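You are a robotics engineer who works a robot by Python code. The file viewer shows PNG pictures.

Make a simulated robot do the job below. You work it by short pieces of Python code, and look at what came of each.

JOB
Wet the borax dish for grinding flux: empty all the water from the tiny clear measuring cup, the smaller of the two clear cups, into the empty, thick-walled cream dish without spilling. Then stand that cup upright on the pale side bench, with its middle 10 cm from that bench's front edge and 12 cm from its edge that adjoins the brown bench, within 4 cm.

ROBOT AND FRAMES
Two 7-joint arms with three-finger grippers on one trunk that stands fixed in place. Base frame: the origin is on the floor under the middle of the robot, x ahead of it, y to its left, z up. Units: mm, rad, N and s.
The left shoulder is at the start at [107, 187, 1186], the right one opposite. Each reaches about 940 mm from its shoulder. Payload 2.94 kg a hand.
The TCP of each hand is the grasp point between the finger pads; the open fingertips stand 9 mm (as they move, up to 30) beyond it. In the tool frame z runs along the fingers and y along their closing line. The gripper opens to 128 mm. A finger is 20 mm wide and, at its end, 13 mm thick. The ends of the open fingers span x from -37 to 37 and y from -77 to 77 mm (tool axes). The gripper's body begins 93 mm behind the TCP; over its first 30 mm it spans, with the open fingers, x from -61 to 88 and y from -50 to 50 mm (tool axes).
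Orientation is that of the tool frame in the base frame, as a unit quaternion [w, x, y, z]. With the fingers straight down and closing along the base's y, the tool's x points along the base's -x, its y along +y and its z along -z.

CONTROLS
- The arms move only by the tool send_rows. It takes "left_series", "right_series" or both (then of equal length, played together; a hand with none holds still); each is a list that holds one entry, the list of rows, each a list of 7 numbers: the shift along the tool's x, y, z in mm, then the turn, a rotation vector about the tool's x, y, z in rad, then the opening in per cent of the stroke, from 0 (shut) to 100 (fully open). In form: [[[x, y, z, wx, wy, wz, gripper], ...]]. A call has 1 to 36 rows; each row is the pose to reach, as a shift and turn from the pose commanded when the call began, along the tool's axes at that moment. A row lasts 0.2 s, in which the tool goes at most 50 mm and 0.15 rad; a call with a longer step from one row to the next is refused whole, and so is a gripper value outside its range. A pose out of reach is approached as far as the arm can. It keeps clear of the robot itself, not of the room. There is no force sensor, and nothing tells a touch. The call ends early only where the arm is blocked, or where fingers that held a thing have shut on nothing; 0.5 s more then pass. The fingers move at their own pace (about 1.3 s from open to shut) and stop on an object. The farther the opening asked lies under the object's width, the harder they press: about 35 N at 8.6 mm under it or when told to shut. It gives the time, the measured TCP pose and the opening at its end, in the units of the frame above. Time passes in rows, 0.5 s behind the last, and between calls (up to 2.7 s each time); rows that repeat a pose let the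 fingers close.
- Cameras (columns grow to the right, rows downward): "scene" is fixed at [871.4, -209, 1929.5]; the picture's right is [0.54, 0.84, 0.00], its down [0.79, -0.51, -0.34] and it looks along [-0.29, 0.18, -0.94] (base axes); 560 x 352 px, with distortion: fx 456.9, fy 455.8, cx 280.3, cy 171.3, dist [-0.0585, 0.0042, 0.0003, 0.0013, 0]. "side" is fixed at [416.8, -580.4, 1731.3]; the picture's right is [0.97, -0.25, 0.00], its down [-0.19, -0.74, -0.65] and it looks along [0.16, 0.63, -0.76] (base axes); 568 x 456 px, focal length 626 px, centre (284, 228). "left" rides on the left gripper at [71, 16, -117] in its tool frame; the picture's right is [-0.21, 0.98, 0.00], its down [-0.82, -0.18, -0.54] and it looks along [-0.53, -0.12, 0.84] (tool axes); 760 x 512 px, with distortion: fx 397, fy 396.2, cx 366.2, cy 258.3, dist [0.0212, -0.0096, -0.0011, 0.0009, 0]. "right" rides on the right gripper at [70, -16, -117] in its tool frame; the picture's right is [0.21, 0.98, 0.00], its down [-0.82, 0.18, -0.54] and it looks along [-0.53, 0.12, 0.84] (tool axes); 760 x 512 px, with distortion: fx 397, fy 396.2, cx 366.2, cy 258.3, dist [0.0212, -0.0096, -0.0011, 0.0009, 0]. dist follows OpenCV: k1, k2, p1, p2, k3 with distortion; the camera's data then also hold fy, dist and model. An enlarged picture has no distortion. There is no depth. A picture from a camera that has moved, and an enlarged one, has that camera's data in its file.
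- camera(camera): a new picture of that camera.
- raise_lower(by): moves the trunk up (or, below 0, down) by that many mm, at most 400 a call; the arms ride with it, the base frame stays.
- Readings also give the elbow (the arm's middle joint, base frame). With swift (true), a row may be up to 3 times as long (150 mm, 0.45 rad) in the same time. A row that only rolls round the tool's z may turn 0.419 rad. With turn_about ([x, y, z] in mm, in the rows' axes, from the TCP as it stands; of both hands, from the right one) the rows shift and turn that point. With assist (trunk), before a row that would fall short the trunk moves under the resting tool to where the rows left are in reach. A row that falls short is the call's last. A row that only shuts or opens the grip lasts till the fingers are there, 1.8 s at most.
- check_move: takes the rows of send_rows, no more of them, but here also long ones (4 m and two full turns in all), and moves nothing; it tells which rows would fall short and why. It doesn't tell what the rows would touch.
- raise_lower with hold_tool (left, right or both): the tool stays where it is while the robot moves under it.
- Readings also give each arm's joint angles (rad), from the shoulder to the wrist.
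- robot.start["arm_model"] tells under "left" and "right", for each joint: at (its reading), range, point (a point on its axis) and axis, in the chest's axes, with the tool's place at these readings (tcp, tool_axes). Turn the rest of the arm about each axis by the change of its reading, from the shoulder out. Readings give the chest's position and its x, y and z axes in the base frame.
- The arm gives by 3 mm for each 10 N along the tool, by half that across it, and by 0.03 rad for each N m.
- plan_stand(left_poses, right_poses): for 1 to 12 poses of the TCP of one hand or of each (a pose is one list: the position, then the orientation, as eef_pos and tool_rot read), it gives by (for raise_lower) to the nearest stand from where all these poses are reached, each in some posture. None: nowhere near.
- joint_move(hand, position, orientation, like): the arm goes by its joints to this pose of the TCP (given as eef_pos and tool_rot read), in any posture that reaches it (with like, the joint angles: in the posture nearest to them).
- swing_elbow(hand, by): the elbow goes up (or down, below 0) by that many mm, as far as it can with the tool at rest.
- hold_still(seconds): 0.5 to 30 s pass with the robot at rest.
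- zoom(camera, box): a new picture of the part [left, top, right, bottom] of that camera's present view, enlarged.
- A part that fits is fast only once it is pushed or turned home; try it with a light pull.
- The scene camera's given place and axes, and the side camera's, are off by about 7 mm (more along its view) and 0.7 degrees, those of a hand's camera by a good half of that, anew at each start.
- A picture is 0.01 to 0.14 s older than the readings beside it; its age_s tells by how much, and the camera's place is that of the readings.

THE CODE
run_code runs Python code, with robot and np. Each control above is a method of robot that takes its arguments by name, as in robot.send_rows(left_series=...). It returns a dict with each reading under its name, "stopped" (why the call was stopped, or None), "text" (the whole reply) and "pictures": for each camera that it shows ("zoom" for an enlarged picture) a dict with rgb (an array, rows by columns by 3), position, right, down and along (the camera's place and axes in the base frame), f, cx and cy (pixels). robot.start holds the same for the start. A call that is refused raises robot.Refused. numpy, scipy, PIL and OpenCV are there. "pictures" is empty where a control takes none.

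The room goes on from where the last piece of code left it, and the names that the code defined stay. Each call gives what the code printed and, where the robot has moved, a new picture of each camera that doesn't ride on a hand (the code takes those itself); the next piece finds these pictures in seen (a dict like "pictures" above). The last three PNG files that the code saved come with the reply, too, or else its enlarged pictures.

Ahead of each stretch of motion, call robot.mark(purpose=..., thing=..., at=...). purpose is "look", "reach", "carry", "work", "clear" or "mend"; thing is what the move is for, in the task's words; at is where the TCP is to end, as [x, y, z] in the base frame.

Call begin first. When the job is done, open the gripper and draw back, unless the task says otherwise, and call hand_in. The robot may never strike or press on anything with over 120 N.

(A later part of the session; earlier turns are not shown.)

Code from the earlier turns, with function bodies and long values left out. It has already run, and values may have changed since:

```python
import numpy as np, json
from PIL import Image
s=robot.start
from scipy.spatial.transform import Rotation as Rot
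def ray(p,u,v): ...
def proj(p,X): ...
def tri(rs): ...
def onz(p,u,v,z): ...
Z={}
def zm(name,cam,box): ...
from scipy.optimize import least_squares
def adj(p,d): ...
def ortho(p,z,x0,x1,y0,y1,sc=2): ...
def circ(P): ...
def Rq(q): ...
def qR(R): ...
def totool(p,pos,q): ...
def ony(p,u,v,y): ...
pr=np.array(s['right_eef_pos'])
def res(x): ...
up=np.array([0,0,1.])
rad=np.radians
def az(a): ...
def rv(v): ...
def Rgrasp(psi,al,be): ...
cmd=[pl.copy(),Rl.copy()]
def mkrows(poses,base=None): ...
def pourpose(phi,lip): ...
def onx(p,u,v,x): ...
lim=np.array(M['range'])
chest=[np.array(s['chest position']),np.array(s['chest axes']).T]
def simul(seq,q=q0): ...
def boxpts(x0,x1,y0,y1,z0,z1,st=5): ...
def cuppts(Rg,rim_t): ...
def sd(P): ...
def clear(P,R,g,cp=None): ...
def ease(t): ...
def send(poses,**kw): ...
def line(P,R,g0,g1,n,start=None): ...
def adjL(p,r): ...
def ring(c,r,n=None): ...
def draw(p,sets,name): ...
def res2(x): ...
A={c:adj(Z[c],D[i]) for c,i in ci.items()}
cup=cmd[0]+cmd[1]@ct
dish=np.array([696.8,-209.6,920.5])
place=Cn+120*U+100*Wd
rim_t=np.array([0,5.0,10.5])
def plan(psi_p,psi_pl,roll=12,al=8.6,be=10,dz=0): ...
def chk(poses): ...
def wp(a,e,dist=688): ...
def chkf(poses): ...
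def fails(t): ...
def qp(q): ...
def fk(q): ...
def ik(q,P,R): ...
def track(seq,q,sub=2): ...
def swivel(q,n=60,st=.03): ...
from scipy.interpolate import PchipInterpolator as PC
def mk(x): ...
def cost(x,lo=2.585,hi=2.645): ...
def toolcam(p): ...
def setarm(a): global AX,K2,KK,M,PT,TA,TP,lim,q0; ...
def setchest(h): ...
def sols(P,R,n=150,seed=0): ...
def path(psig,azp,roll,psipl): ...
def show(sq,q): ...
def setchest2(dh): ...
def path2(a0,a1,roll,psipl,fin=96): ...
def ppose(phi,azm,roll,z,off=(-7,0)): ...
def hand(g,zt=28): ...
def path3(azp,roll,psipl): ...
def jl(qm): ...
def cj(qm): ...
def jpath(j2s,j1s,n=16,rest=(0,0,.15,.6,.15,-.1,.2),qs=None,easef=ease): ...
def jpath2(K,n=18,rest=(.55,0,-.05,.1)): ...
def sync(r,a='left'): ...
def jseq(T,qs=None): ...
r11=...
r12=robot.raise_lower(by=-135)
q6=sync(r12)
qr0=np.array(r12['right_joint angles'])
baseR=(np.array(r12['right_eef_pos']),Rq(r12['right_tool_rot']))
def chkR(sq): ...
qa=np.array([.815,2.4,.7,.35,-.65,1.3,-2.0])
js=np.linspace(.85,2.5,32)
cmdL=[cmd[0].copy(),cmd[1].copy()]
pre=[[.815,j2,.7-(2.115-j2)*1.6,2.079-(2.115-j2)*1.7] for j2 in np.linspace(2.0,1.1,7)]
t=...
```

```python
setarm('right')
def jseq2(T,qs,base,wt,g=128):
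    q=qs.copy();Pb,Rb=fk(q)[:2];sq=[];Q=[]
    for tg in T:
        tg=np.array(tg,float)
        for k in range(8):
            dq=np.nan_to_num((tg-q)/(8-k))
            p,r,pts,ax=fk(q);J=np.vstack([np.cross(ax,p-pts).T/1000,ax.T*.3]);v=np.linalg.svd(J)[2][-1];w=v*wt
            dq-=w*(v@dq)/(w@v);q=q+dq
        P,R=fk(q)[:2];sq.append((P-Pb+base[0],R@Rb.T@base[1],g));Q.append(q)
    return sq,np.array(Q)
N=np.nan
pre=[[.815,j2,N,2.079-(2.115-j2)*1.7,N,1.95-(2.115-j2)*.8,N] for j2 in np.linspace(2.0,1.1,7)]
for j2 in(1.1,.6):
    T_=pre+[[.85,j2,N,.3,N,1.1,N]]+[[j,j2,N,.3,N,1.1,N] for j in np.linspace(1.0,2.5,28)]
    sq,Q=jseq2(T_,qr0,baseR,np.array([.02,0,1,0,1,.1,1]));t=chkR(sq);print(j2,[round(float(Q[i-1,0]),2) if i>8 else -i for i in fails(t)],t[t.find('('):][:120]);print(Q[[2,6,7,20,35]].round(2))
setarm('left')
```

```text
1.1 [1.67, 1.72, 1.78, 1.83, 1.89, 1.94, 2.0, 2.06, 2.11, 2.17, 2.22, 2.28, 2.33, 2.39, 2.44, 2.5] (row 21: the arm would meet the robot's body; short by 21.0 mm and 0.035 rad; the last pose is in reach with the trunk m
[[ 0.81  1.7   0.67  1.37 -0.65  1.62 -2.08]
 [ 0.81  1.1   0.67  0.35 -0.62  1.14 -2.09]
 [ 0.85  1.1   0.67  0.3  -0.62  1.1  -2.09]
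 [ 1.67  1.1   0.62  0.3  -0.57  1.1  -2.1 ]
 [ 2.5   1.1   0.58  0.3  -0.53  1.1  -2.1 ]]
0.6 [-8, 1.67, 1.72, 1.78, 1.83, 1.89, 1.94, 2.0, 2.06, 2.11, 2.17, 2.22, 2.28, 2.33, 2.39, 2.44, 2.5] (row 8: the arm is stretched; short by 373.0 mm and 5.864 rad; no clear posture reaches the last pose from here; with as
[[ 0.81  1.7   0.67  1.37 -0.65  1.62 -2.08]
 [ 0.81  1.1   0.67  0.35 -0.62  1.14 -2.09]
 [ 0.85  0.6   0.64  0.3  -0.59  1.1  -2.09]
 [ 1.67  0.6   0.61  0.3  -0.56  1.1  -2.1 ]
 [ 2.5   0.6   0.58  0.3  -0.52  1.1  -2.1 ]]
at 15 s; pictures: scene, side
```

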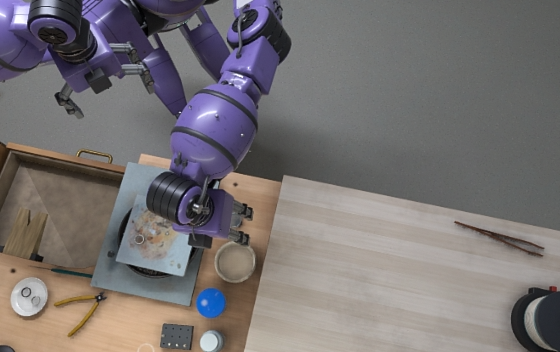

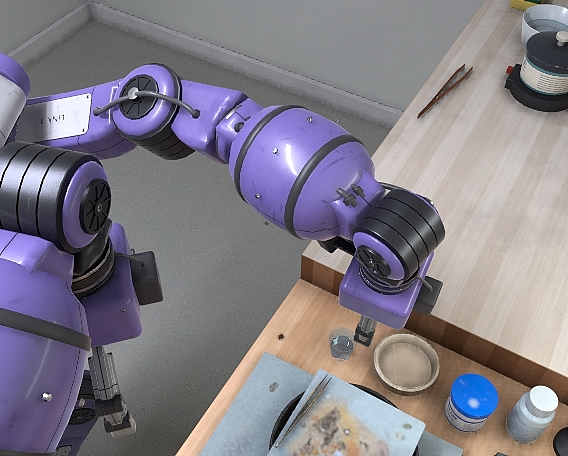

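```python
for j1 in (2.62,2.59,2.56,2.53,2.5,2.44,2.38,2.32):
    qa=np.array([2.66,.5,-1.6,.3,1.6,-1.2,.2])
    t=chkf([qp((q6+qa)/2),qp(qa),qp([2.66,.5,-1.6,.12,1.6,-1.2,.2]),qp([j1,.5,-1.6,.12,1.6,-1.2,.2])])
    print(round(j1,2),t[27:170])
for j1 in np.arange(2.3,.6,-.08):
    t=chkf([qp((q6+qa)/2),qp(qa),qp([j1,.9,-1.6,.12,1.6,-1.2,.2])]);print(round(j1,2),t[t.find('rad;')+4:][:50],end=' | ')
setarm('right')
T_=pre+[[.8,1.1,N,.3,N,1.1,N]]+[[j,1.1,N,.3,N,1.1,N] for j in np.linspace(.75,-.6,28)]
sq,Q=jseq2(T_,qr0,baseR,np.array([.02,0,1,0,1,.1,1]));t=chkR(sq);print('\n',[round(float(Q[i-1,0]),2) if i>8 else -i for i in fails(t)],t[t.find('('):][:120])
for j1 in np.arange(1.66,2.4,.08):
    sq,Q=jseq2(pre+[[.85,1.1,N,.3,N,1.1,N],[1.2,1.1,N,.3,N,1.1,N],[1.55,1.1,N,.3,N,1.1,N],[j1,1.1,N,.12,N,1.1,N]],qr0,baseR,np.array([.02,0,1,0,1,.1,1]));t=chkR(sq);print(round(j1,2),t[t.find('short by'):][:90])
setarm('left')
```

```text
2.62  row 4 (row 4: the arm would meet the robot's body; short by 19.0 mm and 0.017 rad; the last pose is in reach with the trunk moved by 50.0 mm; 
2.59  row 4 (row 4: the arm would meet the robot's body; short by 39.0 mm and 0.052 rad; the last pose is in reach with the trunk moved by 50.0 mm; 
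2.56  row 4 (row 4: the arm would meet the robot's body; short by 62.0 mm and 0.07 rad; the last pose is in reach with the trunk moved by 50.0 mm; w
2.53  row 4 (row 4: the arm would meet the robot's body; short by 83.0 mm and 0.105 rad; the last pose is in reach with the trunk moved by 50.0 mm; 
2.5  row 4 (row 4: the arm would meet the robot's body; short by 110.0 mm and 0.122 rad; the last pose is in reach with the trunk moved by 50.0 mm;
2.44  row 4 (row 4: the arm would meet the robot's body; short by 158.0 mm and 0.192 rad; the last pose is in reach with the trunk moved by 50.0 mm;
2.38  row 4 (row 4: the arm would meet the robot's body; short by 197.0 mm and 0.244 rad; another posture of the arm reaches the last pose; with ass
2.32  row 4 (row 4: the arm would meet the robot's body; short by 245.0 mm and 0.314 rad; another posture of the arm reaches the last pose; with ass
2.3  another posture of the arm reaches the last pose; | 2.22  another posture of the arm reaches the last pose; | 2.14  another posture of the arm reaches the last pose; | 2.06  another posture of the arm reaches the last pose; | 1.98  another posture of the arm reaches the last pose; | 1.9  another posture of the arm reaches the last pose; | 1.82  another posture of the arm reaches the last pose; | 1.74  another posture of the arm reaches the last pose; | 1.66  another posture of the arm reaches the last pose; | 1.58  another posture of the arm reaches the last pose; | 1.5  another posture of the arm reaches the last pose; | 1.42  another posture of the arm reaches the last pose; | 1.34  another posture of the arm reaches the last pose; | 1.26  another posture of the arm reaches the last pose; | 1.18  another posture of the arm reaches the last pose; | 1.1  another posture of the arm reaches the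 last pose; | 1.02  another posture of the arm reaches the last pose; | 0.94  another posture of the arm reaches the last pose; | 0.86  another posture of the arm reaches the last pose; | 0.78  another posture of the arm reaches the last pose; | 0.7  another posture of the arm reaches the last pose; | 0.62  another posture of the arm reaches the last pose; | 
 [] h
1.66 short by 29.0 mm and 6.144 rad; another posture of the arm reaches the last pose; with ass
1.74 short by 39.0 mm and 6.144 rad; the last pose is in reach with the trunk moved by -50.0 mm
1.82 short by 81.0 mm and 6.144 rad; no clear posture reaches the last pose from here; it does 
1.9 short by 126.0 mm and 6.144 rad; no clear posture reaches the last pose from here; it does
1.98 short by 172.0 mm and 6.126 rad; no clear posture reaches the last pose from here; it does
2.06 short by 218.0 mm and 6.126 rad; no clear posture reaches the last pose from here; it does
2.14 short by 263.0 mm and 6.109 rad; no clear posture reaches the last pose from here; it does
2.22 short by 309.0 mm and 6.091 rad; no clear posture reaches the last pose from here; it does
2.3 short by 354.0 mm and 6.074 rad; no clear posture reaches the last pose from here; it does
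2.38 short by 398.0 mm and 6.056 rad; no clear posture reaches the last pose from here; with as
at 15 s; pictures: scene, side
```

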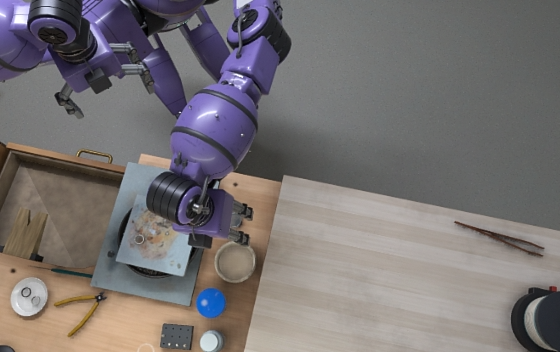

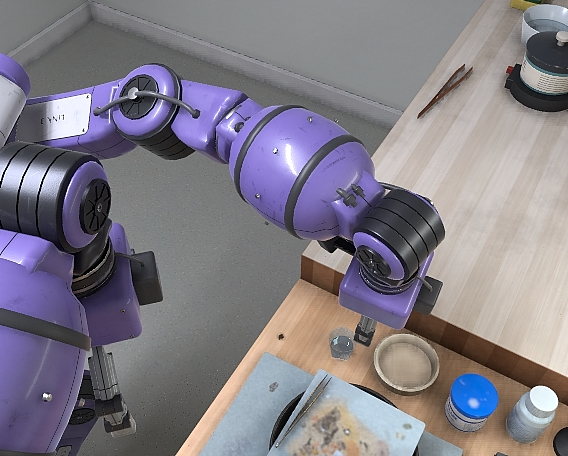

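```python
sqL,Q=jpath([.29,.48,.65,1.0,1.7],[2.664,2.668,2.69,2.75,2.83],n=20,rest=(0,0,.1,.75,0,.25,0))
sqL=[(P,R,54.5+73.5*min(1,max(0,i-4)/10)) for i,(P,R,g) in enumerate(sqL)]
for (P,R,g),q in zip(sqL,Q):print(P.round(0),R[:,2].round(2),q.round(2))
print(np.linalg.norm(np.diff([cmd[0]]+[x[0] for x in sqL],axis=0),axis=1).round(0),max(Rot.from_matrix(a[1].T@b[1]).magnitude() for a,b in zip(sqL,sqL[1:])),chkf(sqL))
keep=[chest[0].copy(),chest[1].copy()]
setarm('right');chest[:]=[np.array([28,0,1337.]),rv([0,.26,0])]
Rg2=Rgrasp(130,8.6,10);Pg2=cup-Rg2@rim_t
def ppose2(phi,azm,roll,z,off=(-7,0)):
    R1=rv(up*rad(azm-roll-130))@Rg2;d=az(azm);k=np.cross(up,d);lt=rim_t+R1.T@(20*d)
    L=dish+off[0]*d+off[1]*az(azm-90);L[2]=z;R=rv(k*rad(phi))@R1
    return (L-R@lt,R,26)
def path4(azp,roll,psipl):
    Rp=Rgrasp(psipl,8.6,10);Pp=place+41*up-Rp@rim_t
    return [(Pg2+110*up,Rg2,48),(Pg2,Rg2,48),(Pg2+35*up,Rg2,30)]+[ppose2(p,azp,roll,z) for p,z in((28,972),(45,960),(63,956),(81,966),(96,1000),(60,995),(30,1015))]+[(Pp+30*up,Rp,30),(Pp,Rp,30),(Pp+60*up,Rp,60)]
sq=path4(142,16,80);print('V2');show(sq,ik(np.array([1.45,.9,-1.4,1.3,1.8,-1.1,1.6]),*sq[0][:2])[0])
sq=path3(158,17,230);print('V1');show(sq,ik(np.array([1.35,.7,-1.4,1.1,1.8,-1.3,-1.8]),*sq[0][:2])[0])
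chest[:]=keep;setarm('left')
```

```text
[ 649. -176. 1027.] [ 0.1   0.23 -0.97] [ 2.68  0.24 -1.73  0.76  1.98 -1.75  0.3 ]
[ 655. -165. 1026.] [ 0.08  0.21 -0.97] [ 2.67  0.27 -1.73  0.77  1.99 -1.74  0.3 ]
[ 664. -149. 1029.] [ 0.08  0.19 -0.98] [ 2.66  0.32 -1.72  0.8   1.99 -1.73  0.3 ]
[ 675. -127. 1039.] [ 0.07  0.17 -0.98] [ 2.67  0.38 -1.72  0.83  2.   -1.72  0.3 ]
[ 687. -100. 1051.] [ 0.08  0.13 -0.99] [ 2.67  0.46 -1.72  0.87  2.   -1.7   0.3 ]
[ 699.  -70. 1068.] [ 0.09  0.1  -0.99] [ 2.68  0.55 -1.71  0.91  2.   -1.69  0.3 ]
[ 709.  -35. 1087.] [ 0.11  0.06 -0.99] [ 2.69  0.64 -1.7   0.96  2.   -1.67  0.3 ]
[ 716.    3. 1109.] [ 0.14  0.01 -0.99] [ 2.71  0.75 -1.7   1.01  2.   -1.65  0.3 ]
[ 719.   43. 1130.] [ 0.17 -0.03 -0.99] [ 2.73  0.86 -1.69  1.07  2.   -1.64  0.3 ]
[ 719.   84. 1150.] [ 0.21 -0.07 -0.98] [ 2.74  0.96 -1.68  1.12  1.99 -1.62  0.3 ]
[ 716.  125. 1165.] [ 0.24 -0.11 -0.96] [ 2.76  1.07 -1.67  1.18  1.99 -1.6   0.3 ]
[ 710.  165. 1176.] [ 0.28 -0.14 -0.95] [ 2.77  1.18 -1.67  1.24  1.99 -1.59  0.3 ]
[ 701.  203. 1185.] [ 0.31 -0.18 -0.93] [ 2.78  1.29 -1.66  1.29  1.98 -1.57  0.31]
[ 691.  237. 1191.] [ 0.34 -0.2  -0.92] [ 2.79  1.38 -1.65  1.34  1.98 -1.56  0.31]
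[ 679.  267. 1195.] [ 0.38 -0.22 -0.9 ] [ 2.8   1.47 -1.65  1.38  1.98 -1.55  0.31]
[ 668.  293. 1196.] [ 0.4  -0.24 -0.88] [ 2.81  1.55 -1.64  1.42  1.97 -1.54  0.31]
[ 657.  314. 1197.] [ 0.43 -0.25 -0.87] [ 2.82  1.61 -1.64  1.45  1.97 -1.53  0.31]
[ 649.  330. 1197.] [ 0.44 -0.25 -0.86] [ 2.83  1.66 -1.63  1.48  1.96 -1.53  0.31]
[ 643.  340. 1196.] [ 0.45 -0.26 -0.85] [ 2.83  1.69 -1.63  1.49  1.96 -1.53  0.32]
[ 641.  343. 1196.] [ 0.46 -0.26 -0.85] [ 2.83  1.7  -1.63  1.5   1.96 -1.52  0.32]
[ 4. 12. 19. 26. 31. 37. 41. 44. 45. 46. 44. 42. 40. 37. 33. 28. 23. 18.
 11.  4.] 0.0702523316983465 every row is in reach
V2
   [ 1.57  1.14 -1.38  1.56  1.79 -1.22  1.59] [ 352. -429. 1355.] 0.0
   [ 1.44  1.03 -1.43  1.46  1.7  -1.06  1.55] [ 360. -414. 1300.] 0.0
   [ 1.48  1.07 -1.42  1.51  1.73 -1.11  1.57] [ 358. -420. 1319.] 0.0
   [ 1.55  1.04 -1.54  1.48  1.2  -0.98  1.85] [ 369. -407. 1330.] 0.0
   [ 1.53  1.02 -1.61  1.64  0.72 -1.07  2.22] [ 371. -403. 1318.] 0.0
   [ 1.47  0.94 -1.69  1.71  0.32 -1.3   2.44] [ 378. -385. 1288.] 0.0
   [ 1.44  0.83 -1.78  1.68  0.02 -1.55  2.55] [ 386. -360. 1259.] 0.0
   [ 1.44  0.77 -1.86  1.64 -0.16 -1.75  2.56] [ 393. -341. 1248.] 0.0
   [ 1.53  1.   -1.65  1.77  0.43 -1.29  2.37] [ 374. -398. 1316.] 0.0
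   [ 1.61  1.09 -1.53  1.55  1.2  -1.04  1.87] [ 364. -414. 1353.] 0.0
   [ 1.67  0.55 -1.34  0.94  1.55 -1.21  2.48] [ 435. -236. 1313.] 0.1
   [ 1.64  0.52 -1.35  0.9   1.53 -1.17  2.46] [ 433. -231. 1297.] 0.0
   [ 1.71  0.57 -1.33  0.96  1.56 -1.25  2.49] [ 436. -240. 1329.] 0.1
V1
   [ 1.52  0.78 -1.46  1.13  1.69 -1.44 -1.88] [ 407. -330. 1287.] 0.0
   [ 1.57  0.82 -1.44  1.18  1.72 -1.49 -1.85] [ 406. -337. 1307.] 0.0
   [ 1.64  0.82 -1.61  1.26  1.24 -1.26 -2.09] [ 410. -333. 1328.] 0.0
   [ 1.63  0.84 -1.71  1.48  0.87 -1.26 -1.7 ] [ 406. -342. 1324.] 0.0
   [ 1.59  0.8  -1.8   1.58  0.49 -1.4  -1.37] [ 408. -332. 1300.] 0.0
   [ 1.52  0.7  -1.9   1.55  0.2  -1.61 -1.15] [ 410. -309. 1264.] 0.0
   [ 1.5   0.65 -1.94  1.51  0.09 -1.72 -1.08] [ 410. -297. 1249.] 0.1
   [ 1.49  0.6  -1.99  1.45 -0.03 -1.86 -1.01] [ 410. -282. 1237.] 0.2
   [ 1.57  0.74 -1.88  1.62  0.23 -1.63 -1.18] [ 411. -318. 1286.] 0.0
   [ 1.65  0.86 -1.76  1.64  0.6  -1.41 -1.45] [ 405. -345. 1331.] 0.0
   [ 1.71  0.87 -1.62  1.34  1.25 -1.3  -2.06] [ 407. -342. 1356.] 0.0
   [ 1.91 -0.25 -1.2   0.03  1.81 -1.52 -1.22] [ 350.   47. 1324.] 340.2
   [ 2.97 -0.4  -0.8   0.03  2.16 -2.01 -3.  ] [ 131.  133. 1535.] 854.5
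   [ 2.97 -0.4  -1.19  0.03  1.7  -1.13 -3.  ] [ 138.  136. 1526.] 821.2
at 15 s; pictures: scene, side
```

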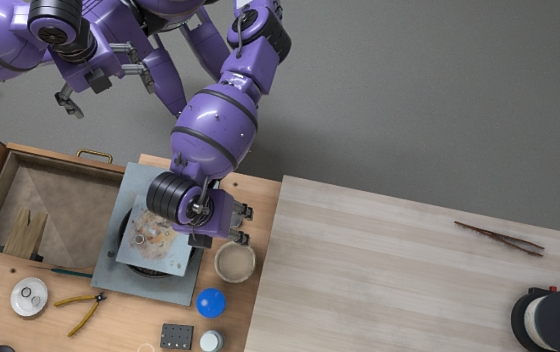

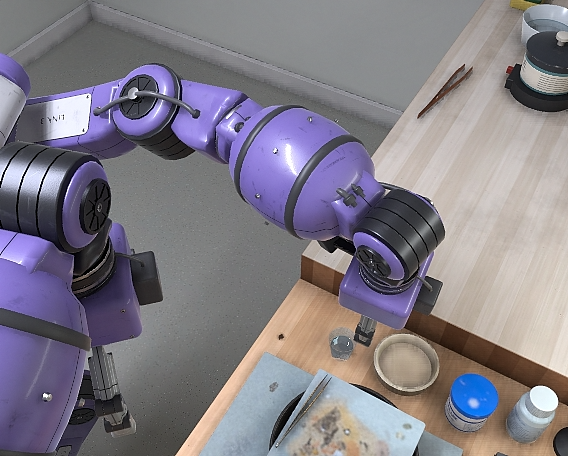

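```python
robot.mark(purpose='clear',thing='left hand, out of the way of the tiny cup',at=[float(v) for v in sqL[-1][0]])
r13=send(sqL);q6=sync(r13)
```

```text
clock: 19.2
left_eef_pos: [670.7, 288.5, 1194.2]
left_tool_rot: [0.216, 0.097, 0.966, -0.101]
left_width: 128.1
left_joint angles: [2.704, 1.536, -1.494, 1.415, 1.93, -1.574, 0.325]
left_elbow: [309.8, 466.7, 1238.6]
right_eef_pos: [335.8, -247.2, 1160.8]
right_tool_rot: [0.0, -0.001, 1.0, -0.001]
right_width: 128.1
right_joint angles: [0.817, 2.117, 0.703, 2.075, -0.646, 1.957, -2.077]
right_elbow: [170.2, -501.4, 1249.1]
left joints allow a turn about the tool's z of: [0.0, -2.618]
trunk travel left (down, up): [-275.0, 272.0]
chest position: [78.2, -0.4, 1074.0]
chest axes: [[0.8111, 0.0003, -0.5849], [-0.0001, 1.0, 0.0004], [0.5849, -0.0002, 0.8111]]
stopped in row 18 (left hand): the arm was blocked (arm near the robot's body); the commanded pose is now the measured one
err [ 29.8175 -54.4831  -1.5433] [ 0.057   0.0494 -0.0675]
at 19 s; pictures: scene, side
```

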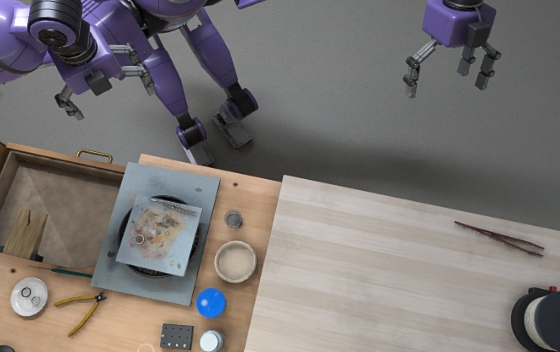

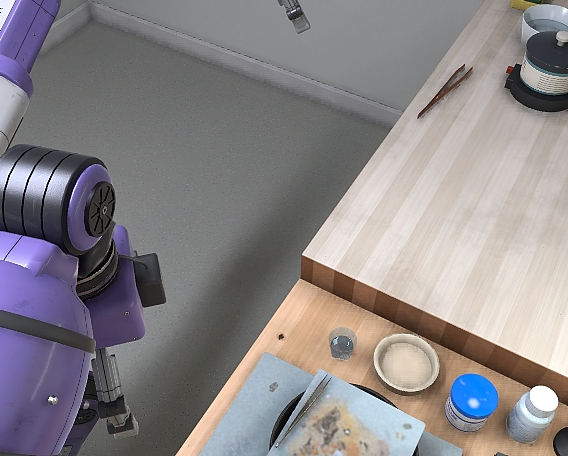

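```python
robot.mark(purpose='reach',thing='tiny clear measuring cup',at=[float(v) for v in Pg2])
r14=robot.raise_lower(by=270);print(r14['text']);q6=sync(r14)
```

```text
clock: 23.1
left_eef_pos: [520.2, 289.3, 1675.8]
left_tool_rot: [0.383, 0.114, 0.913, -0.085]
left_width: 128.1
left_joint angles: [2.723, 1.449, -1.766, 1.3, 2.058, -1.478, 0.229]
left_elbow: [129.1, 444.4, 1608.5]
right_eef_pos: [337.4, -248.2, 1429.1]
right_tool_rot: [-0.001, -0.001, 1.0, 0.002]
right_width: 128.1
right_joint angles: [0.075, 2.398, 0.578, 1.864, -0.648, 1.66, -2.499]
right_elbow: [56.3, -430.1, 1613.4]
trunk travel left (down, up): [-545.0, 2.0]
chest position: [-9.9, -0.2, 1339.2]
chest axes: [[0.9905, 0.0001, -0.1374], [0.0, 1.0, 0.0002], [0.1374, -0.0002, 0.9905]]
the left hand was carried 150.0 mm aside
at 23 s; pictures: scene, side
```

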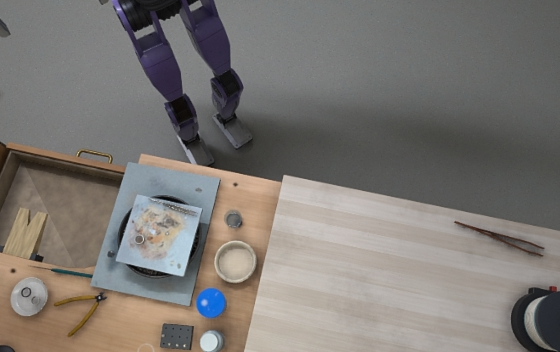

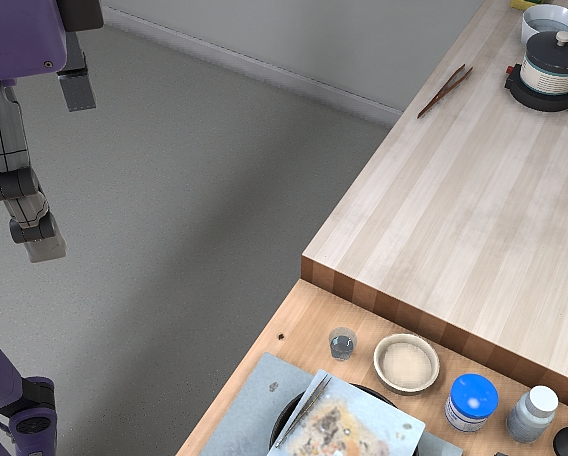

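```python
setarm('right');qr0=sync(r14,'right');top=[chest[0].copy(),chest[1].copy()]
hs=np.array([-102,-62.5,0,33,42,170.]);ps=np.array([.623,.590,.531,.491,.479,.138]);xs=np.array([77.3,71.9,61.1,54.6,52.5,-9.9]);zs_=np.array([1075.6,1112.7,1169.1,1201.7,1209.8,1339.2])
cp2=np.polyfit(hs,ps**2,2);cx=np.polyfit(ps,xs,2)
def seth(h):
    p=np.sqrt(np.polyval(cp2,h));chest[:]=[np.array([np.polyval(cx,p),0,np.interp(h,hs,zs_)]),rv([0,p,0])];return p
for h in(170,150,135,120):
    print('h',h,seth(h),chest[0])
    for psipl in(100,70):
        sq=path4(142,16,psipl);P,R,g=sq[-2];q,e=ik(np.array([1.5,.5,-1.3,.6,1.5,-1.2,2.4]),P,R);print(psipl,q.round(2),round(e,4),[ik(np.array([q[0]-d*.25,.5,-1.3+d,.6,1.5-d,-1.4,2.4]),P,R)[0].round(2) for d in(.5,1.0)])
chest[:]=top
```

```text
h 170 0.13942176699930794 [  -9.6256    0.     1339.2   ]
100 [ 1.58  0.15 -1.22  0.12  1.65 -1.25  1.62] 0.0052 [array([ 1.55,  0.16, -0.83,  0.16,  1.24, -1.28,  1.64]), array([ 1.54,  0.12, -0.36,  0.14,  0.78, -1.31,  1.62])]
70 [ 1.54  0.3  -1.29  0.51  1.51 -1.19  2.43] 0.0001 [array([ 1.44,  0.23, -0.8 ,  0.5 ,  1.03, -1.32,  2.39]), array([ 1.39,  0.14, -0.35,  0.5 ,  0.6 , -1.4 ,  2.3 ])]
h 150 0.2372095759284088 [   8.683     0.     1318.9813]
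100 [ 1.63  0.42 -1.23  0.63  1.58 -1.27  1.91] 0.0 [array([ 1.52,  0.35, -0.79,  0.63,  1.15, -1.41,  1.88]), array([ 1.45,  0.24, -0.37,  0.62,  0.75, -1.52,  1.8 ])]
70 [ 1.63  0.46 -1.29  0.79  1.47 -1.22  2.59] 0.0 [array([ 1.48,  0.36, -0.8 ,  0.78,  1.02, -1.42,  2.52]), array([ 1.39,  0.21, -0.35,  0.77,  0.59, -1.55,  2.39])]
h 135 0.28786109035784635 [  18.0225    0.     1303.8172]
100 [ 1.68  0.5  -1.23  0.76  1.57 -1.29  1.99] 0.0 [array([ 1.55,  0.41, -0.78,  0.76,  1.16, -1.46,  1.95]), array([ 1.47,  0.28, -0.37,  0.75,  0.76, -1.6 ,  1.85])]
70 [ 1.69  0.52 -1.28  0.89  1.46 -1.25  2.65] 0.0 [array([ 1.52,  0.41, -0.79,  0.88,  1.02, -1.47,  2.57]), array([ 1.41,  0.25, -0.35,  0.88,  0.59, -1.62,  2.42])]
h 120 0.3295140094327734 [  25.6291    0.     1288.6531]
100 [ 1.72  0.55 -1.22  0.85  1.56 -1.31  2.04] 0.0001 [array([ 1.58,  0.45, -0.78,  0.85,  1.16, -1.5 ,  2.  ]), array([ 1.49,  0.31, -0.37,  0.84,  0.76, -1.65,  1.89])]
70 [ 1.74  0.57 -1.27  0.96  1.45 -1.28  2.69] 0.0 [array([ 1.55,  0.45, -0.79,  0.96,  1.03, -1.51,  2.61]), array([ 1.44,  0.27, -0.34,  0.95,  0.6 , -1.68,  2.45])]
at 23 s; pictures: none, as the robot has not moved
```

```python
Rg=Rg2;Pg=Pg2;ppose=ppose2;cp=cuppts(Rg,rim_t)
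Pj=Pg+110*up
qr=ik(np.array([1.3,1.0,-1.15,1.4,1.6,-1.3,1.6]),Pj,Rg)[0];print(qr);show(path4(142,16,65),qr)
def jl(qm):
    Q=[a+t*(b-a) for a,b in((qr0,qm),(qm,qr)) for t in np.linspace(0,1,9)[:-1]]+[qr];return np.array([fk(q)[0] for q in Q]),Q
a,b=fk(qr0)[0],Pj
for q in jl((qr0+qr)/2)[1]:
    f=fk(q);u_=np.clip((f[0]-a)@(b-a)/((b-a)@(b-a)),0,1);print(f[0].round(0),f[1][:,2].round(2),f[2][5].round(0),round(float(np.linalg.norm(f[0]-a-u_*(b-a)))))
def cj(qm):
    P,Q=jl(qm);return np.r_[np.diff(P,axis=0).ravel()/30,(qm-(qr0+qr)/2)*1.2,np.maximum(0,1060-P[:,2])/5]
hi=lim[:,1]-.15;hi[0]=1.45
qm=least_squares(cj,(qr0+qr)/2,bounds=(lim[:,0]+.15,hi)).x;print(qm)
for q in jl(qm)[1]:f=fk(q);print(f[0].round(0),f[1][:,2].round(2),f[2][5].round(0),f[2][3].round(0))
```

```text
[ 1.3354  0.9687 -1.1393  1.3704  1.6636 -1.3741  1.5178]
   [ 1.34  0.97 -1.14  1.37  1.66 -1.37  1.52] [ 329. -405. 1313.] 0.0
   [ 1.21  0.87 -1.19  1.26  1.59 -1.22  1.45] [ 328. -389. 1259.] 0.0
   [ 1.25  0.91 -1.18  1.31  1.61 -1.27  1.47] [ 328. -396. 1276.] 0.0
   [ 1.31  0.89 -1.3   1.28  1.15 -1.08  1.67] [ 338. -386. 1289.] 0.0
   [ 1.28  0.9  -1.39  1.47  0.7  -1.1   2.02] [ 333. -390. 1278.] 0.0
   [ 1.24  0.84 -1.48  1.55  0.27 -1.25  2.26] [ 333. -379. 1252.] 0.0
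   [ 1.2   0.76 -1.58  1.52 -0.07 -1.44  2.39] [ 335. -358. 1226.] 0.0
   [ 1.21  0.71 -1.66  1.49 -0.27 -1.61  2.43] [ 339. -343. 1217.] 0.0
   [ 1.28  0.9  -1.43  1.61  0.39 -1.26  2.19] [ 332. -391. 1277.] 0.1
   [ 1.36  0.94 -1.29  1.35  1.14 -1.13  1.7 ] [ 336. -395. 1311.] 0.1
   [ 1.53  0.32 -1.11  0.58  1.32 -1.29  2.56] [ 394. -171. 1296.] 0.0
   [ 1.5   0.28 -1.12  0.51  1.31 -1.24  2.53] [ 391. -161. 1282.] 0.0
   [ 1.56  0.34 -1.1   0.62  1.33 -1.33  2.58] [ 397. -178. 1310.] 0.1
[ 338. -247. 1430.] [-0.  0. -1.] [ 338. -248. 1668.] 0
[ 362. -225. 1443.] [ 0.1   0.32 -0.94] [ 339. -301. 1667.] 35
[ 393. -211. 1474.] [ 0.21  0.59 -0.78] [ 342. -352. 1659.] 79
[ 427. -214. 1515.] [ 0.34  0.77 -0.54] [ 346. -397. 1642.] 128
[ 465. -235. 1556.] [ 0.46  0.85 -0.26] [ 354. -437. 1619.] 180
[ 506. -275. 1588.] [ 0.58  0.81 -0.01] [ 367. -468. 1590.] 232
[ 549. -326. 1602.] [0.7  0.69 0.19] [ 383. -491. 1557.] 284
[ 595. -379. 1591.] [0.8  0.52 0.29] [ 404. -504. 1521.] 331
[ 641. -425. 1554.] [0.89 0.34 0.29] [ 429. -506. 1485.] 369
[ 684. -452. 1495.] [0.96 0.19 0.19] [ 456. -498. 1449.] 391
[ 721. -456. 1419.] [0.99 0.1  0.02] [ 484. -481. 1415.] 389
[ 745. -436. 1336.] [ 0.98  0.07 -0.2 ] [ 512. -453. 1385.] 362
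[ 752. -394. 1255.] [ 0.89  0.1  -0.44] [ 539. -418. 1358.] 311
[ 741. -338. 1181.] [ 0.75  0.16 -0.65] [ 564. -376. 1336.] 241
[ 712. -276. 1123.] [ 0.53  0.22 -0.82] [ 584. -328. 1317.] 160
[ 667. -218. 1082.] [ 0.28  0.25 -0.93] [ 600. -276. 1303.] 77
[ 612. -168. 1060.] [ 0.    0.23 -0.97] [ 611. -222. 1292.] 0
[ 0.8978  1.6438 -0.9173  2.3633  0.2324 -0.3763 -0.491 ]
[ 338. -247. 1430.] [-0.  0. -1.] [ 338. -248. 1668.] [  61. -432. 1613.]
[ 359. -228. 1405.] [ 0.08  0.29 -0.95] [ 340. -297. 1632.] [  48. -461. 1589.]
[ 384. -206. 1394.] [ 0.18  0.54 -0.82] [ 342. -335. 1589.] [  41. -486. 1560.]
[ 413. -190. 1389.] [ 0.29  0.72 -0.63] [ 344. -361. 1540.] [  41. -508. 1529.]
[ 444. -181. 1385.] [ 0.41  0.8  -0.43] [ 347. -372. 1488.] [  47. -526. 1497.]
[ 476. -178. 1371.] [ 0.53  0.8  -0.27] [ 349. -368. 1435.] [  59. -538. 1465.]
[ 504. -176. 1341.] [ 0.65  0.74 -0.19] [ 349. -351. 1386.] [  78. -546. 1434.]
[ 521. -172. 1294.] [ 0.74  0.64 -0.2 ] [ 345. -324. 1342.] [ 101. -548. 1406.]
[ 522. -162. 1230.] [ 0.78  0.54 -0.31] [ 336. -290. 1304.] [ 129. -545. 1382.]
[ 574. -196. 1212.] [ 0.83  0.4  -0.37] [ 375. -292. 1301.] [ 154. -539. 1365.]
[ 613. -224. 1185.] [ 0.83  0.28 -0.47] [ 414. -291. 1297.] [ 180. -529. 1349.]
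[ 638. -242. 1153.] [ 0.78  0.19 -0.59] [ 451. -287. 1294.] [ 206. -516. 1337.]
[ 650. -249. 1121.] [ 0.69  0.13 -0.71] [ 487. -280. 1291.] [ 233. -499. 1327.]
[ 652. -243. 1092.] [ 0.55  0.11 -0.83] [ 521. -270. 1289.] [ 258. -480. 1319.]
[ 644. -227. 1071.] [ 0.38  0.13 -0.92] [ 554. -257. 1289.] [ 283. -458. 1315.]
[ 630. -201. 1060.] [ 0.2   0.17 -0.97] [ 584. -241. 1289.] [ 307. -433. 1312.]
[ 612. -168. 1060.] [ 0.    0.23 -0.97] [ 611. -222. 1292.] [ 329. -405. 1313.]
at 23 s; pictures: none, as the robot has not moved
```

```python
qr=ik(np.array([1.27,.93,-1.03,1.37,1.58,-1.43,1.5]),Pj,Rg)[0];print(qr)
robot.mark(purpose='reach',thing='tiny clear measuring cup',at=[float(v) for v in Pg])
P,R=fk(qm)[:2]
try:
    r15=robot.joint_move(hand='right',position=[float(v) for v in P],orientation=qR(R),like=[float(v) for v in qm]);print(r15['text'])
    if r15['stopped'] is None and np.abs(np.array(r15['right_joint angles'])-qm).max()<.7:
        r15=robot.joint_move(hand='right',position=[float(v) for v in Pj],orientation=qR(Rg),like=[float(v) for v in qr]);print(r15['text'])
except robot.Refused as e: print('refused',e)
h15=robot.camera(camera='right')['pictures']['right'];Image.fromarray(h15['rgb']).save('h15.png')
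```

```text
[ 1.273   0.9404 -1.0234  1.3686  1.5916 -1.4388  1.5213]
clock: 26.3
left_eef_pos: [516.4, 287.8, 1678.2]
left_tool_rot: [0.386, 0.114, 0.912, -0.083]
left_width: 128.1
left_joint angles: [2.714, 1.447, -1.768, 1.302, 2.059, -1.473, 0.227]
left_elbow: [126.3, 445.5, 1609.3]
right_eef_pos: [522.1, -162.0, 1229.4]
right_tool_rot: [-0.47, 0.767, -0.262, 0.35]
right_width: 128.1
right_joint angles: [0.894, 1.627, -0.922, 2.347, 0.251, -0.377, -0.515]
right_elbow: [126.3, -545.4, 1379.8]
trunk travel left (down, up): [-545.0, 2.0]
chest position: [-15.2, 0.3, 1339.7]
chest axes: [[0.9919, 0.0, -0.127], [0.0, 1.0, 0.0], [0.127, 0.0, 0.9919]]
clock: 29.2
left_eef_pos: [516.3, 287.8, 1678.3]
left_tool_rot: [0.386, 0.115, 0.911, -0.084]
left_width: 128.1
left_joint angles: [2.714, 1.447, -1.768, 1.302, 2.059, -1.473, 0.227]
left_elbow: [126.3, 445.5, 1609.3]
right_eef_pos: [611.1, -168.6, 1061.3]
right_tool_rot: [-0.047, 0.42, 0.9, 0.103]
right_width: 128.1
right_joint angles: [1.248, 0.913, -0.984, 1.342, 1.562, -1.464, 1.508]
right_elbow: [323.5, -398.3, 1286.2]
trunk travel left (down, up): [-545.0, 2.0]
chest position: [-15.2, 0.3, 1339.7]
chest axes: [[0.9919, 0.0001, -0.1269], [0.0, 1.0, 0.0], [0.1269, 0.0, 0.9919]]
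at 29 s; pictures: scene, side, h15.png
```

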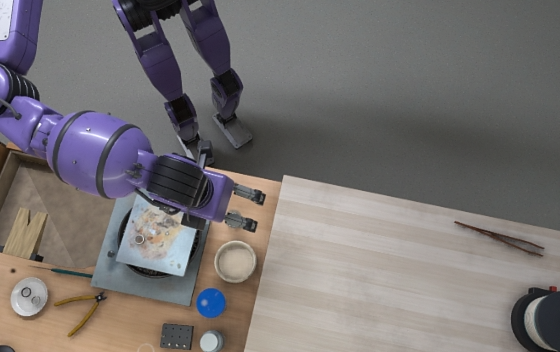

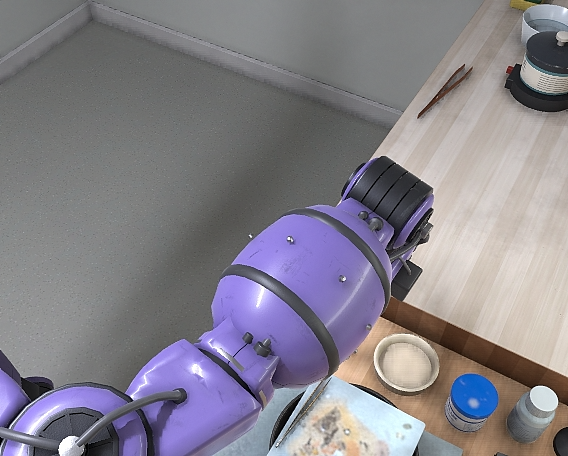

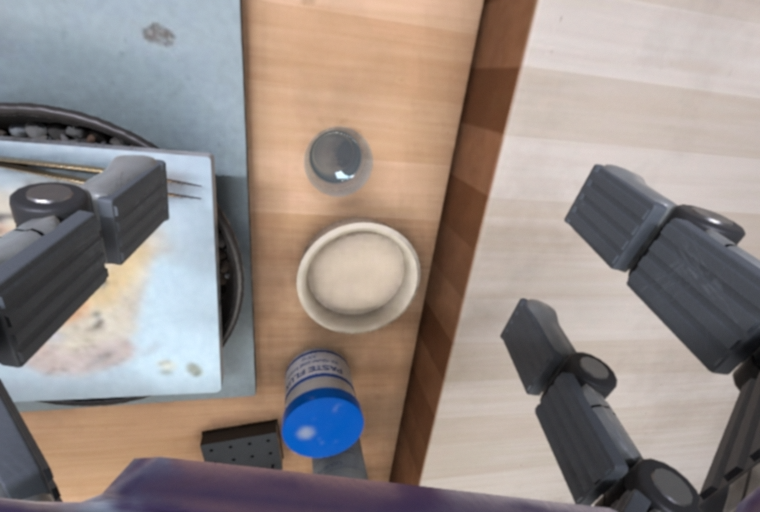

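```python
qc=sync(r15,'right');cmd[:]=[Pj.copy(),Rg.copy()]
TRc=totool(A['right'],pr,s['right_tool_rot']);print(TRc['position'])
def rcam(p,P=None,R=None):
    o=dict(p);R=np.eye(3) if R is None else R
    for a in('position','right','down','along'):o[a]=R@TRc[a]
    if P is not None:o['position']=o['position']+P
    return o
def send(poses,**kw):
    r=robot.send_rows(right_series=[mkrows(poses)],**kw)
    if r['stopped'] is None: cmd[0],cmd[1]=poses[-1][0].copy(),poses[-1][1].copy()
    print('\n'.join(l for l in r['text'].split('\n') if not l.startswith('left_') or 'angles' in l));print('err',np.array(r['right_eef_pos'])-poses[-1][0],Rot.from_matrix(Rq(r['right_tool_rot'])@poses[-1][1].T).as_rotvec())
    return r
def chkf(poses):return robot.check_move(right_series=[mkrows(poses)])['text']
Z['r15']=robot.zoom(camera='right',box=[180,110,520,340])['pictures']['zoom']
p=rcam(Z['r15'],np.array(r15['right_eef_pos']),Rq(r15['right_tool_rot']))
draw(p,[(ring(cup,20.1),(255,0,0)),(ring(dish,46.2),(255,0,0))],'r15.png')
for psipl in(80,65,50):print(psipl,chkf(path4(142,16,psipl)))
show(path4(142,16,60),qc)
```

```text
[  63.3399  -13.4252 -108.816 ]
80 every row is in reach
65 every row is in reach
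50 every row is in reach
   [ 1.25  0.91 -0.98  1.34  1.56 -1.46  1.51] [ 323. -398. 1287.] 0.0
   [ 1.13  0.82 -1.04  1.22  1.48 -1.31  1.42] [ 319. -382. 1235.] 0.0
   [ 1.17  0.85 -1.02  1.27  1.51 -1.36  1.46] [ 320. -389. 1251.] 0.0
   [ 1.22  0.85 -1.14  1.24  1.07 -1.15  1.61] [ 329. -381. 1264.] 0.0
   [ 1.18  0.86 -1.24  1.44  0.65 -1.14  1.92] [ 320. -389. 1250.] 0.0
   [ 1.13  0.81 -1.33  1.52  0.22 -1.26  2.15] [ 316. -380. 1225.] 0.0
   [ 1.1   0.74 -1.43  1.5  -0.14 -1.42  2.29] [ 316. -362. 1201.] 0.0
   [ 1.11  0.7  -1.52  1.47 -0.37 -1.56  2.34] [ 319. -349. 1194.] 0.0
   [ 1.17  0.87 -1.28  1.58  0.34 -1.29  2.08] [ 317. -391. 1249.] 0.0
   [ 1.26  0.89 -1.12  1.32  1.06 -1.21  1.64] [ 328. -390. 1284.] 0.0
   [ 1.5   0.25 -0.94  0.5   1.14 -1.32  2.6 ] [ 386. -153. 1289.] 0.0
   [ 1.49  0.21 -0.95  0.41  1.14 -1.26  2.56] [ 382. -140. 1279.] 0.1
   [ 1.53  0.28 -0.93  0.55  1.15 -1.37  2.62] [ 389. -161. 1302.] 0.1
at 29 s; pictures: scene, side, r15.png
```

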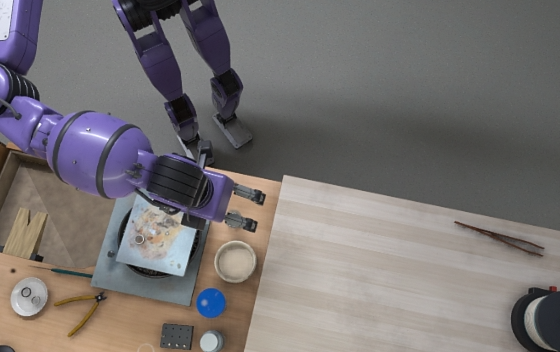

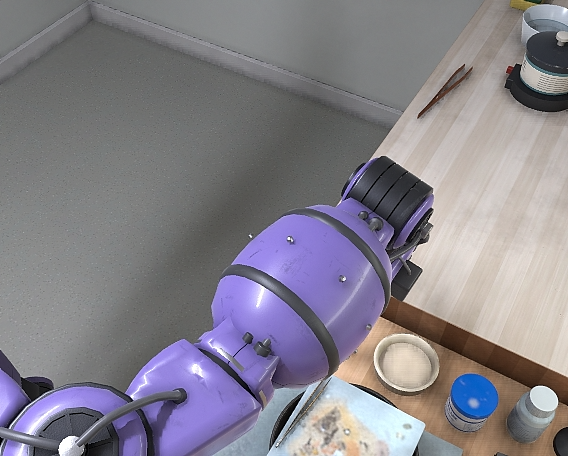

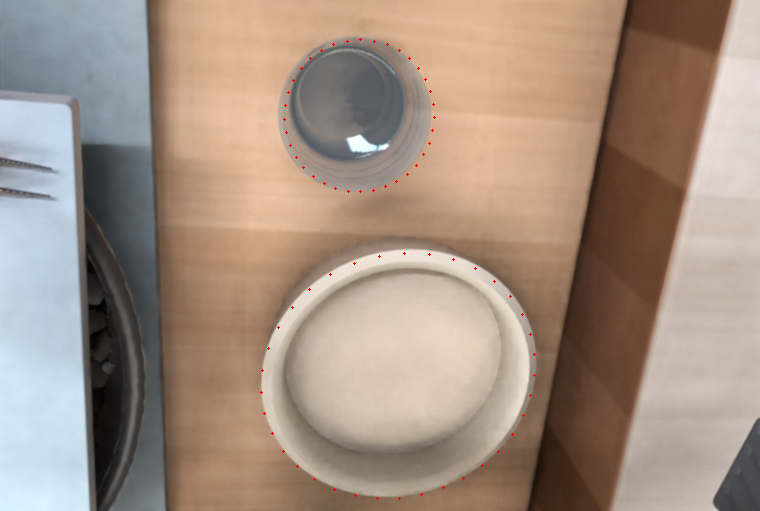

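```python
o=onz(p,356,114,940.4);print(o,cup)
cup=(cup+o+(Pj-np.array(r15['right_eef_pos']))*[.5,.5,0])/2;Pg=cup-Rg@rim_t
n=16;seq=[(Pj+(Pg-Pj)*ease((i/n)**1.15),Rg,48) for i in range(1,n+1)]
robot.mark(purpose='reach',thing='tiny clear measuring cup',at=[float(v) for v in Pg])
r16=send(seq)
Z['r16']=robot.zoom(camera='right',box=[200,110,520,350])['pictures']['zoom'];p=rcam(Z['r16']);at=Rg.T@up
draw(p,[(ring(rim_t,20.1,at),(255,0,0)),(ring(rim_t-41*at,13.8,at),(0,255,0)),(np.array([[x,y,27.5] for x,y in((10,-24),(-10,-24),(17,24),(37,24),(-17,24),(-37,24))],float),(255,255,0))],'r16.png')
```

```text
[ 614.2031 -162.9734  940.4   ] [ 615.7426 -162.8352  940.423 ]
clock: 34.0
left_joint angles: [2.716, 1.447, -1.766, 1.302, 2.059, -1.475, 0.229]
right_eef_pos: [611.6, -169.5, 950.5]
right_tool_rot: [-0.047, 0.42, 0.9, 0.103]
right_width: 47.6
right_joint angles: [1.136, 0.822, -1.044, 1.227, 1.487, -1.307, 1.428]
right_elbow: [317.0, -381.4, 1238.4]
right joints allow a turn about the tool's z of: [1.571, -4.363]
trunk travel left (down, up): [-545.0, 2.0]
chest position: [-14.9, 0.3, 1339.5]
chest axes: [[0.9917, 0.0, -0.1283], [0.0, 1.0, 0.0], [0.1283, 0.0, 0.9917]]
err [ 0.2853 -1.1553  0.5974] [-0.0012  0.0007 -0.0005]
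at 34 s; pictures: scene, side, r16.png
```

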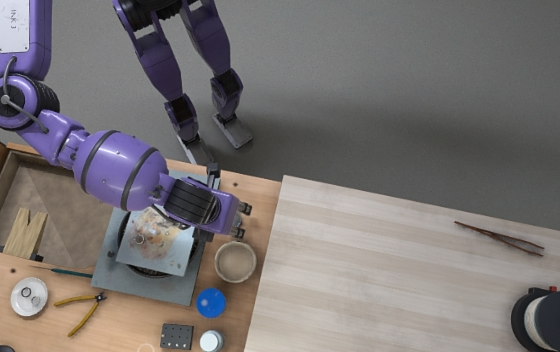

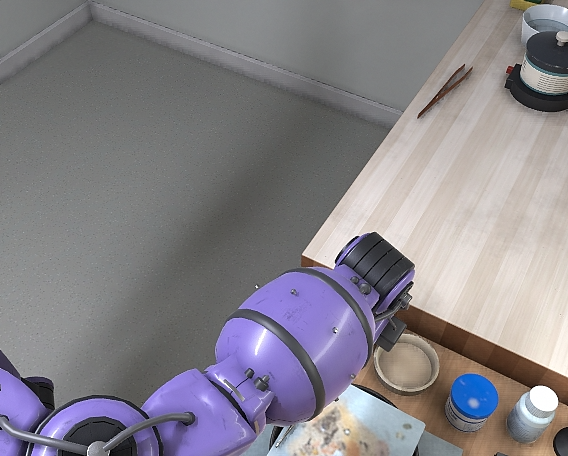

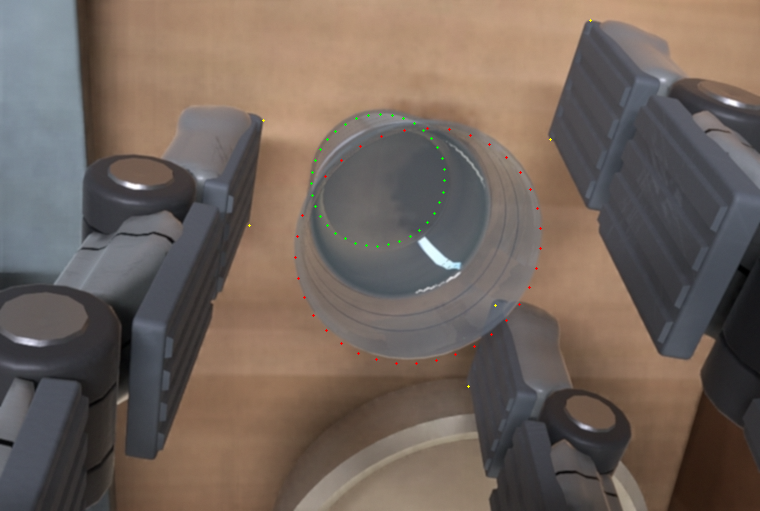

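```python
Pg=Pg+1.0*az(130)
robot.mark(purpose='reach',thing='tiny clear measuring cup',at=[float(v) for v in Pg])
r17=send([(Pg,Rg,g) for g in(40,34,30,26,26)])
def look(name):
    Z[name]=robot.zoom(camera='right',box=[200,110,520,350])['pictures']['zoom'];p=rcam(Z[name])
    draw(p,[(ring(rim_t,20.1,at),(255,0,0)),(ring(rim_t-41*at,13.8,at),(0,255,0))],name+'.png');return p
p=look('r17')
```

```text
clock: 35.3
left_joint angles: [2.716, 1.447, -1.766, 1.302, 2.059, -1.475, 0.229]
right_eef_pos: [610.4, -167.6, 950.4]
right_tool_rot: [-0.047, 0.42, 0.9, 0.103]
right_width: 28.5
right_joint angles: [1.134, 0.824, -1.044, 1.232, 1.485, -1.307, 1.431]
right_elbow: [317.0, -381.4, 1238.4]
right joints allow a turn about the tool's z of: [1.571, -4.363]
trunk travel left (down, up): [-545.0, 2.0]
chest position: [-14.9, 0.3, 1339.5]
chest axes: [[0.9917, 0.0, -0.1283], [0.0, 1.0, 0.0], [0.1283, 0.0, 0.9917]]
err [-0.2719 -0.0213  0.4974] [-0.0012  0.0007 -0.0005]
at 35 s; pictures: scene, side, r17.png
```

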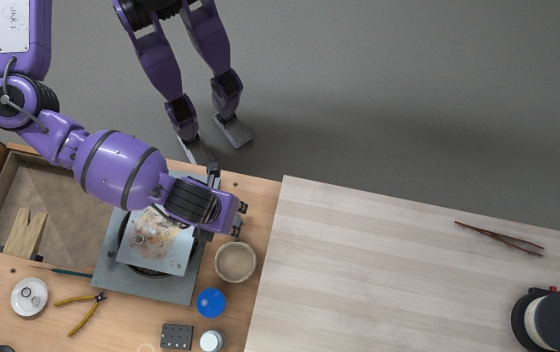

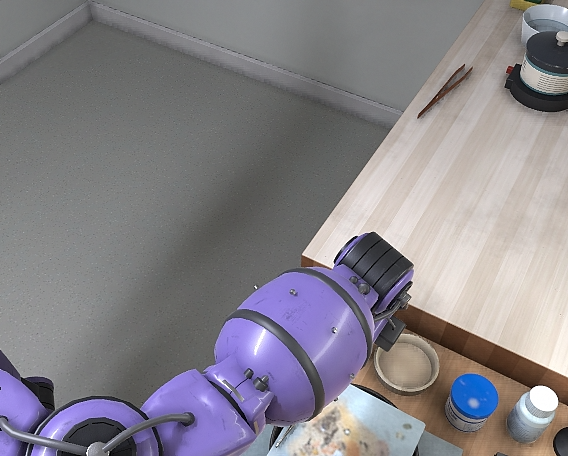

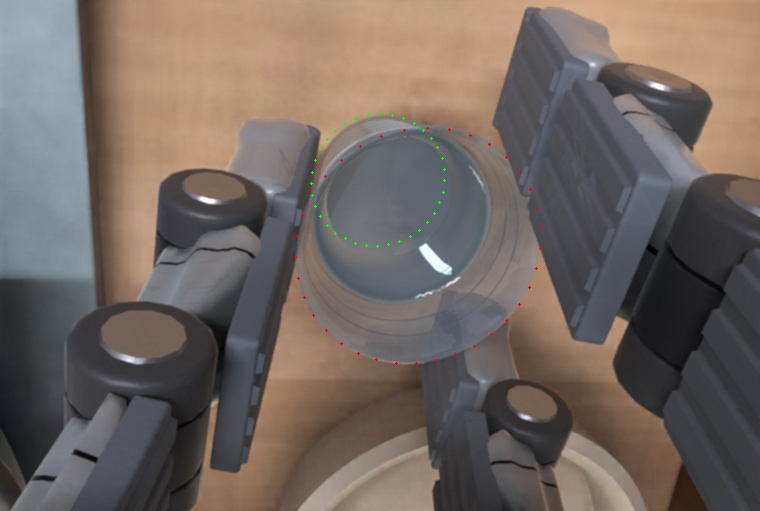

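```python
AZ,RO=139,15
zf=PC([0,28,38,45,55,65,73,81,88,95,102],[978,973,965,960,956,955,957,965,980,996,1012])
def carry(n=15):
    d0=az(130+RO);lt=rim_t+Rg.T@(20*d0);L0=Pg+Rg@lt;P1,R1,_=ppose(28,AZ,RO,float(zf(28)),(-6,0));L1=P1+R1@lt;w=Rot.from_matrix(R1@Rg.T).as_rotvec();o=[]
    for t in np.linspace(0,1,n+1)[1:]:
        L=L0+(L1-L0)*ease(np.clip((t-.18)/.82,0,1));L[2]=L0[2]+(980-L0[2])*ease(min(1,t/.45))+(L1[2]-980)*ease(np.clip((t-.55)/.45,0,1))
        R=rv(w*ease(np.clip((t-.3)/.7,0,1)))@Rg;o.append((L-R@lt,R,26))
    return o
sqC=carry()
for P,R,g in sqC:print(P.round(0),clear(P,R,29,cp))
for ph in(38,45,55,65,73,81,88,95,102):
    P,R,g=ppose(ph,AZ,RO,float(zf(ph)),(-6,0));print(ph,P.round(0),(P-238*R[:,2]).round(0),clear(P,R,29,cp))
print(chkf(sqC+[ppose(ph,AZ,RO,float(zf(ph)),(-6,0)) for ph in np.linspace(31,102,21)]))
```

```text
[ 611. -168.  952.] {'fing-brown': 19, 'fing-board': 17, 'fing-dish': 9, 'cup-brown': 2}
[ 611. -168.  958.] {'fing-board': 19, 'fing-dish': 12, 'cup-brown': 8}
[ 611. -168.  966.] {'fing-dish': 17, 'cup-brown': 16}
[ 614. -170.  975.] {}
[ 620. -173.  983.] {}
[ 629. -179.  989.] {'cup-dish': 21}
[ 639. -185.  991.] {'cup-dish': 19}
[ 650. -192.  992.] {'cup-dish': 19}
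[ 662. -199.  993.] {'cup-dish': 19}
[ 673. -206.  993.] {'cup-dish': 19}
[ 684. -213.  993.] {'cup-dish': 19}
[ 693. -219.  992.] {'cup-dish': 18}
[ 700. -223.  992.] {'cup-dish': 18}
[ 705. -226.  991.] {'cup-dish': 18, 'cup-jar': 19}
[ 707. -227.  991.] {'cup-dish': 18, 'cup-jar': 17}
38 [ 704. -225.  985.] [ 586. -181. 1186.] {'cup-dish': 15, 'cup-jar': 15}
45 [ 703. -223.  981.] [ 566. -164. 1166.] {'fing-dish': 21, 'cup-dish': 13, 'cup-jar': 14}
55 [ 700. -221.  978.] [ 540. -141. 1136.] {'fing-dish': 16, 'cup-dish': 16, 'cup-jar': 13}
65 [ 697. -219.  977.] [ 519. -123. 1103.] {'fing-dish': 15, 'cup-dish': 21, 'cup-jar': 14}
73 [ 694. -216.  979.] [ 505. -110. 1076.] {'fing-dish': 18, 'cup-jar': 16}
81 [ 692. -215.  986.] [ 494. -101. 1053.] {'body-board': 21, 'cam-brown': 17, 'cup-jar': 21}
88 [ 690. -213. 1000.] [ 487.  -95. 1039.] {'body-board': 22, 'cam-brown': 18}
95 [ 688. -211. 1015.] [ 483.  -92. 1025.] {'cam-brown': 21}
102 [ 687. -210. 1030.] [ 482.  -90. 1011.] {'body-board': 22, 'cam-brown': 21}
every row is in reach
at 35 s; pictures: scene, side
```

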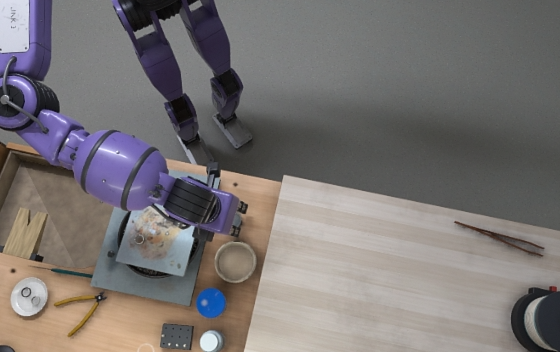

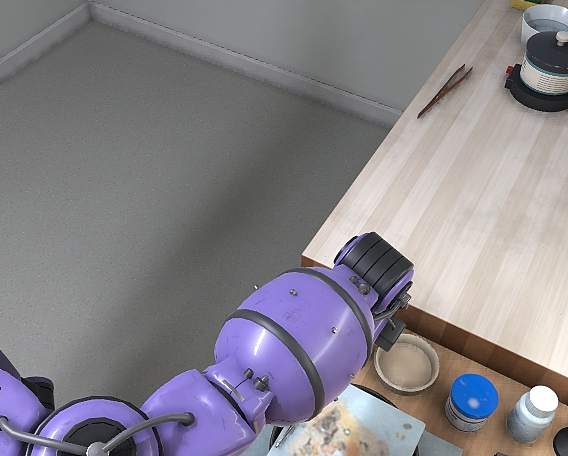

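```python
sqC=carry(17)
robot.mark(purpose='carry',thing='tiny clear measuring cup, to the cream dish',at=[float(v) for v in sqC[-1][0]])
r18=send(sqC);p=look('r18')
def full(name,r,lipz=None):
    h=robot.camera(camera='right')['pictures']['right'];P=np.array(r['right_eef_pos']);R=Rq(r['right_tool_rot']);p=rcam(h,P,R)
    lip=P+R@(rim_t+Rg.T@(20*az(130+RO)));print('lip',lip)
    draw(p,[(ring(dish,46.2),(255,0,0)),(np.array([[lip[0],lip[1],z] for z in np.linspace(lip[2],907,8)]),(0,0,255))],name+'.png')
full('f18',r18);zm('c18','scene',[175,215,300,315]);
```

```text
clock: 39.0
left_joint angles: [2.717, 1.447, -1.765, 1.302, 2.059, -1.475, 0.229]
right_eef_pos: [707.2, -227.2, 991.9]
right_tool_rot: [0.194, 0.439, 0.876, 0.048]
right_width: 28.5
right_joint angles: [1.236, 0.846, -1.152, 1.251, 1.059, -1.166, 1.662]
right_elbow: [331.1, -380.4, 1265.3]
right joints allow a turn about the tool's z of: [2.618, -4.712]
trunk travel left (down, up): [-545.0, 2.0]
chest position: [-14.8, 0.2, 1339.4]
chest axes: [[0.9917, 0.0, -0.129], [0.0, 1.0, 0.0], [0.129, 0.0, 0.9917]]
err [0.3165 0.0706 1.1305] [-0.0019  0.0007  0.0014]
lip [ 701.6133 -213.5072  974.1084]
at 40 s; pictures: scene, side, r18.png, f18.png, c18.png
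```

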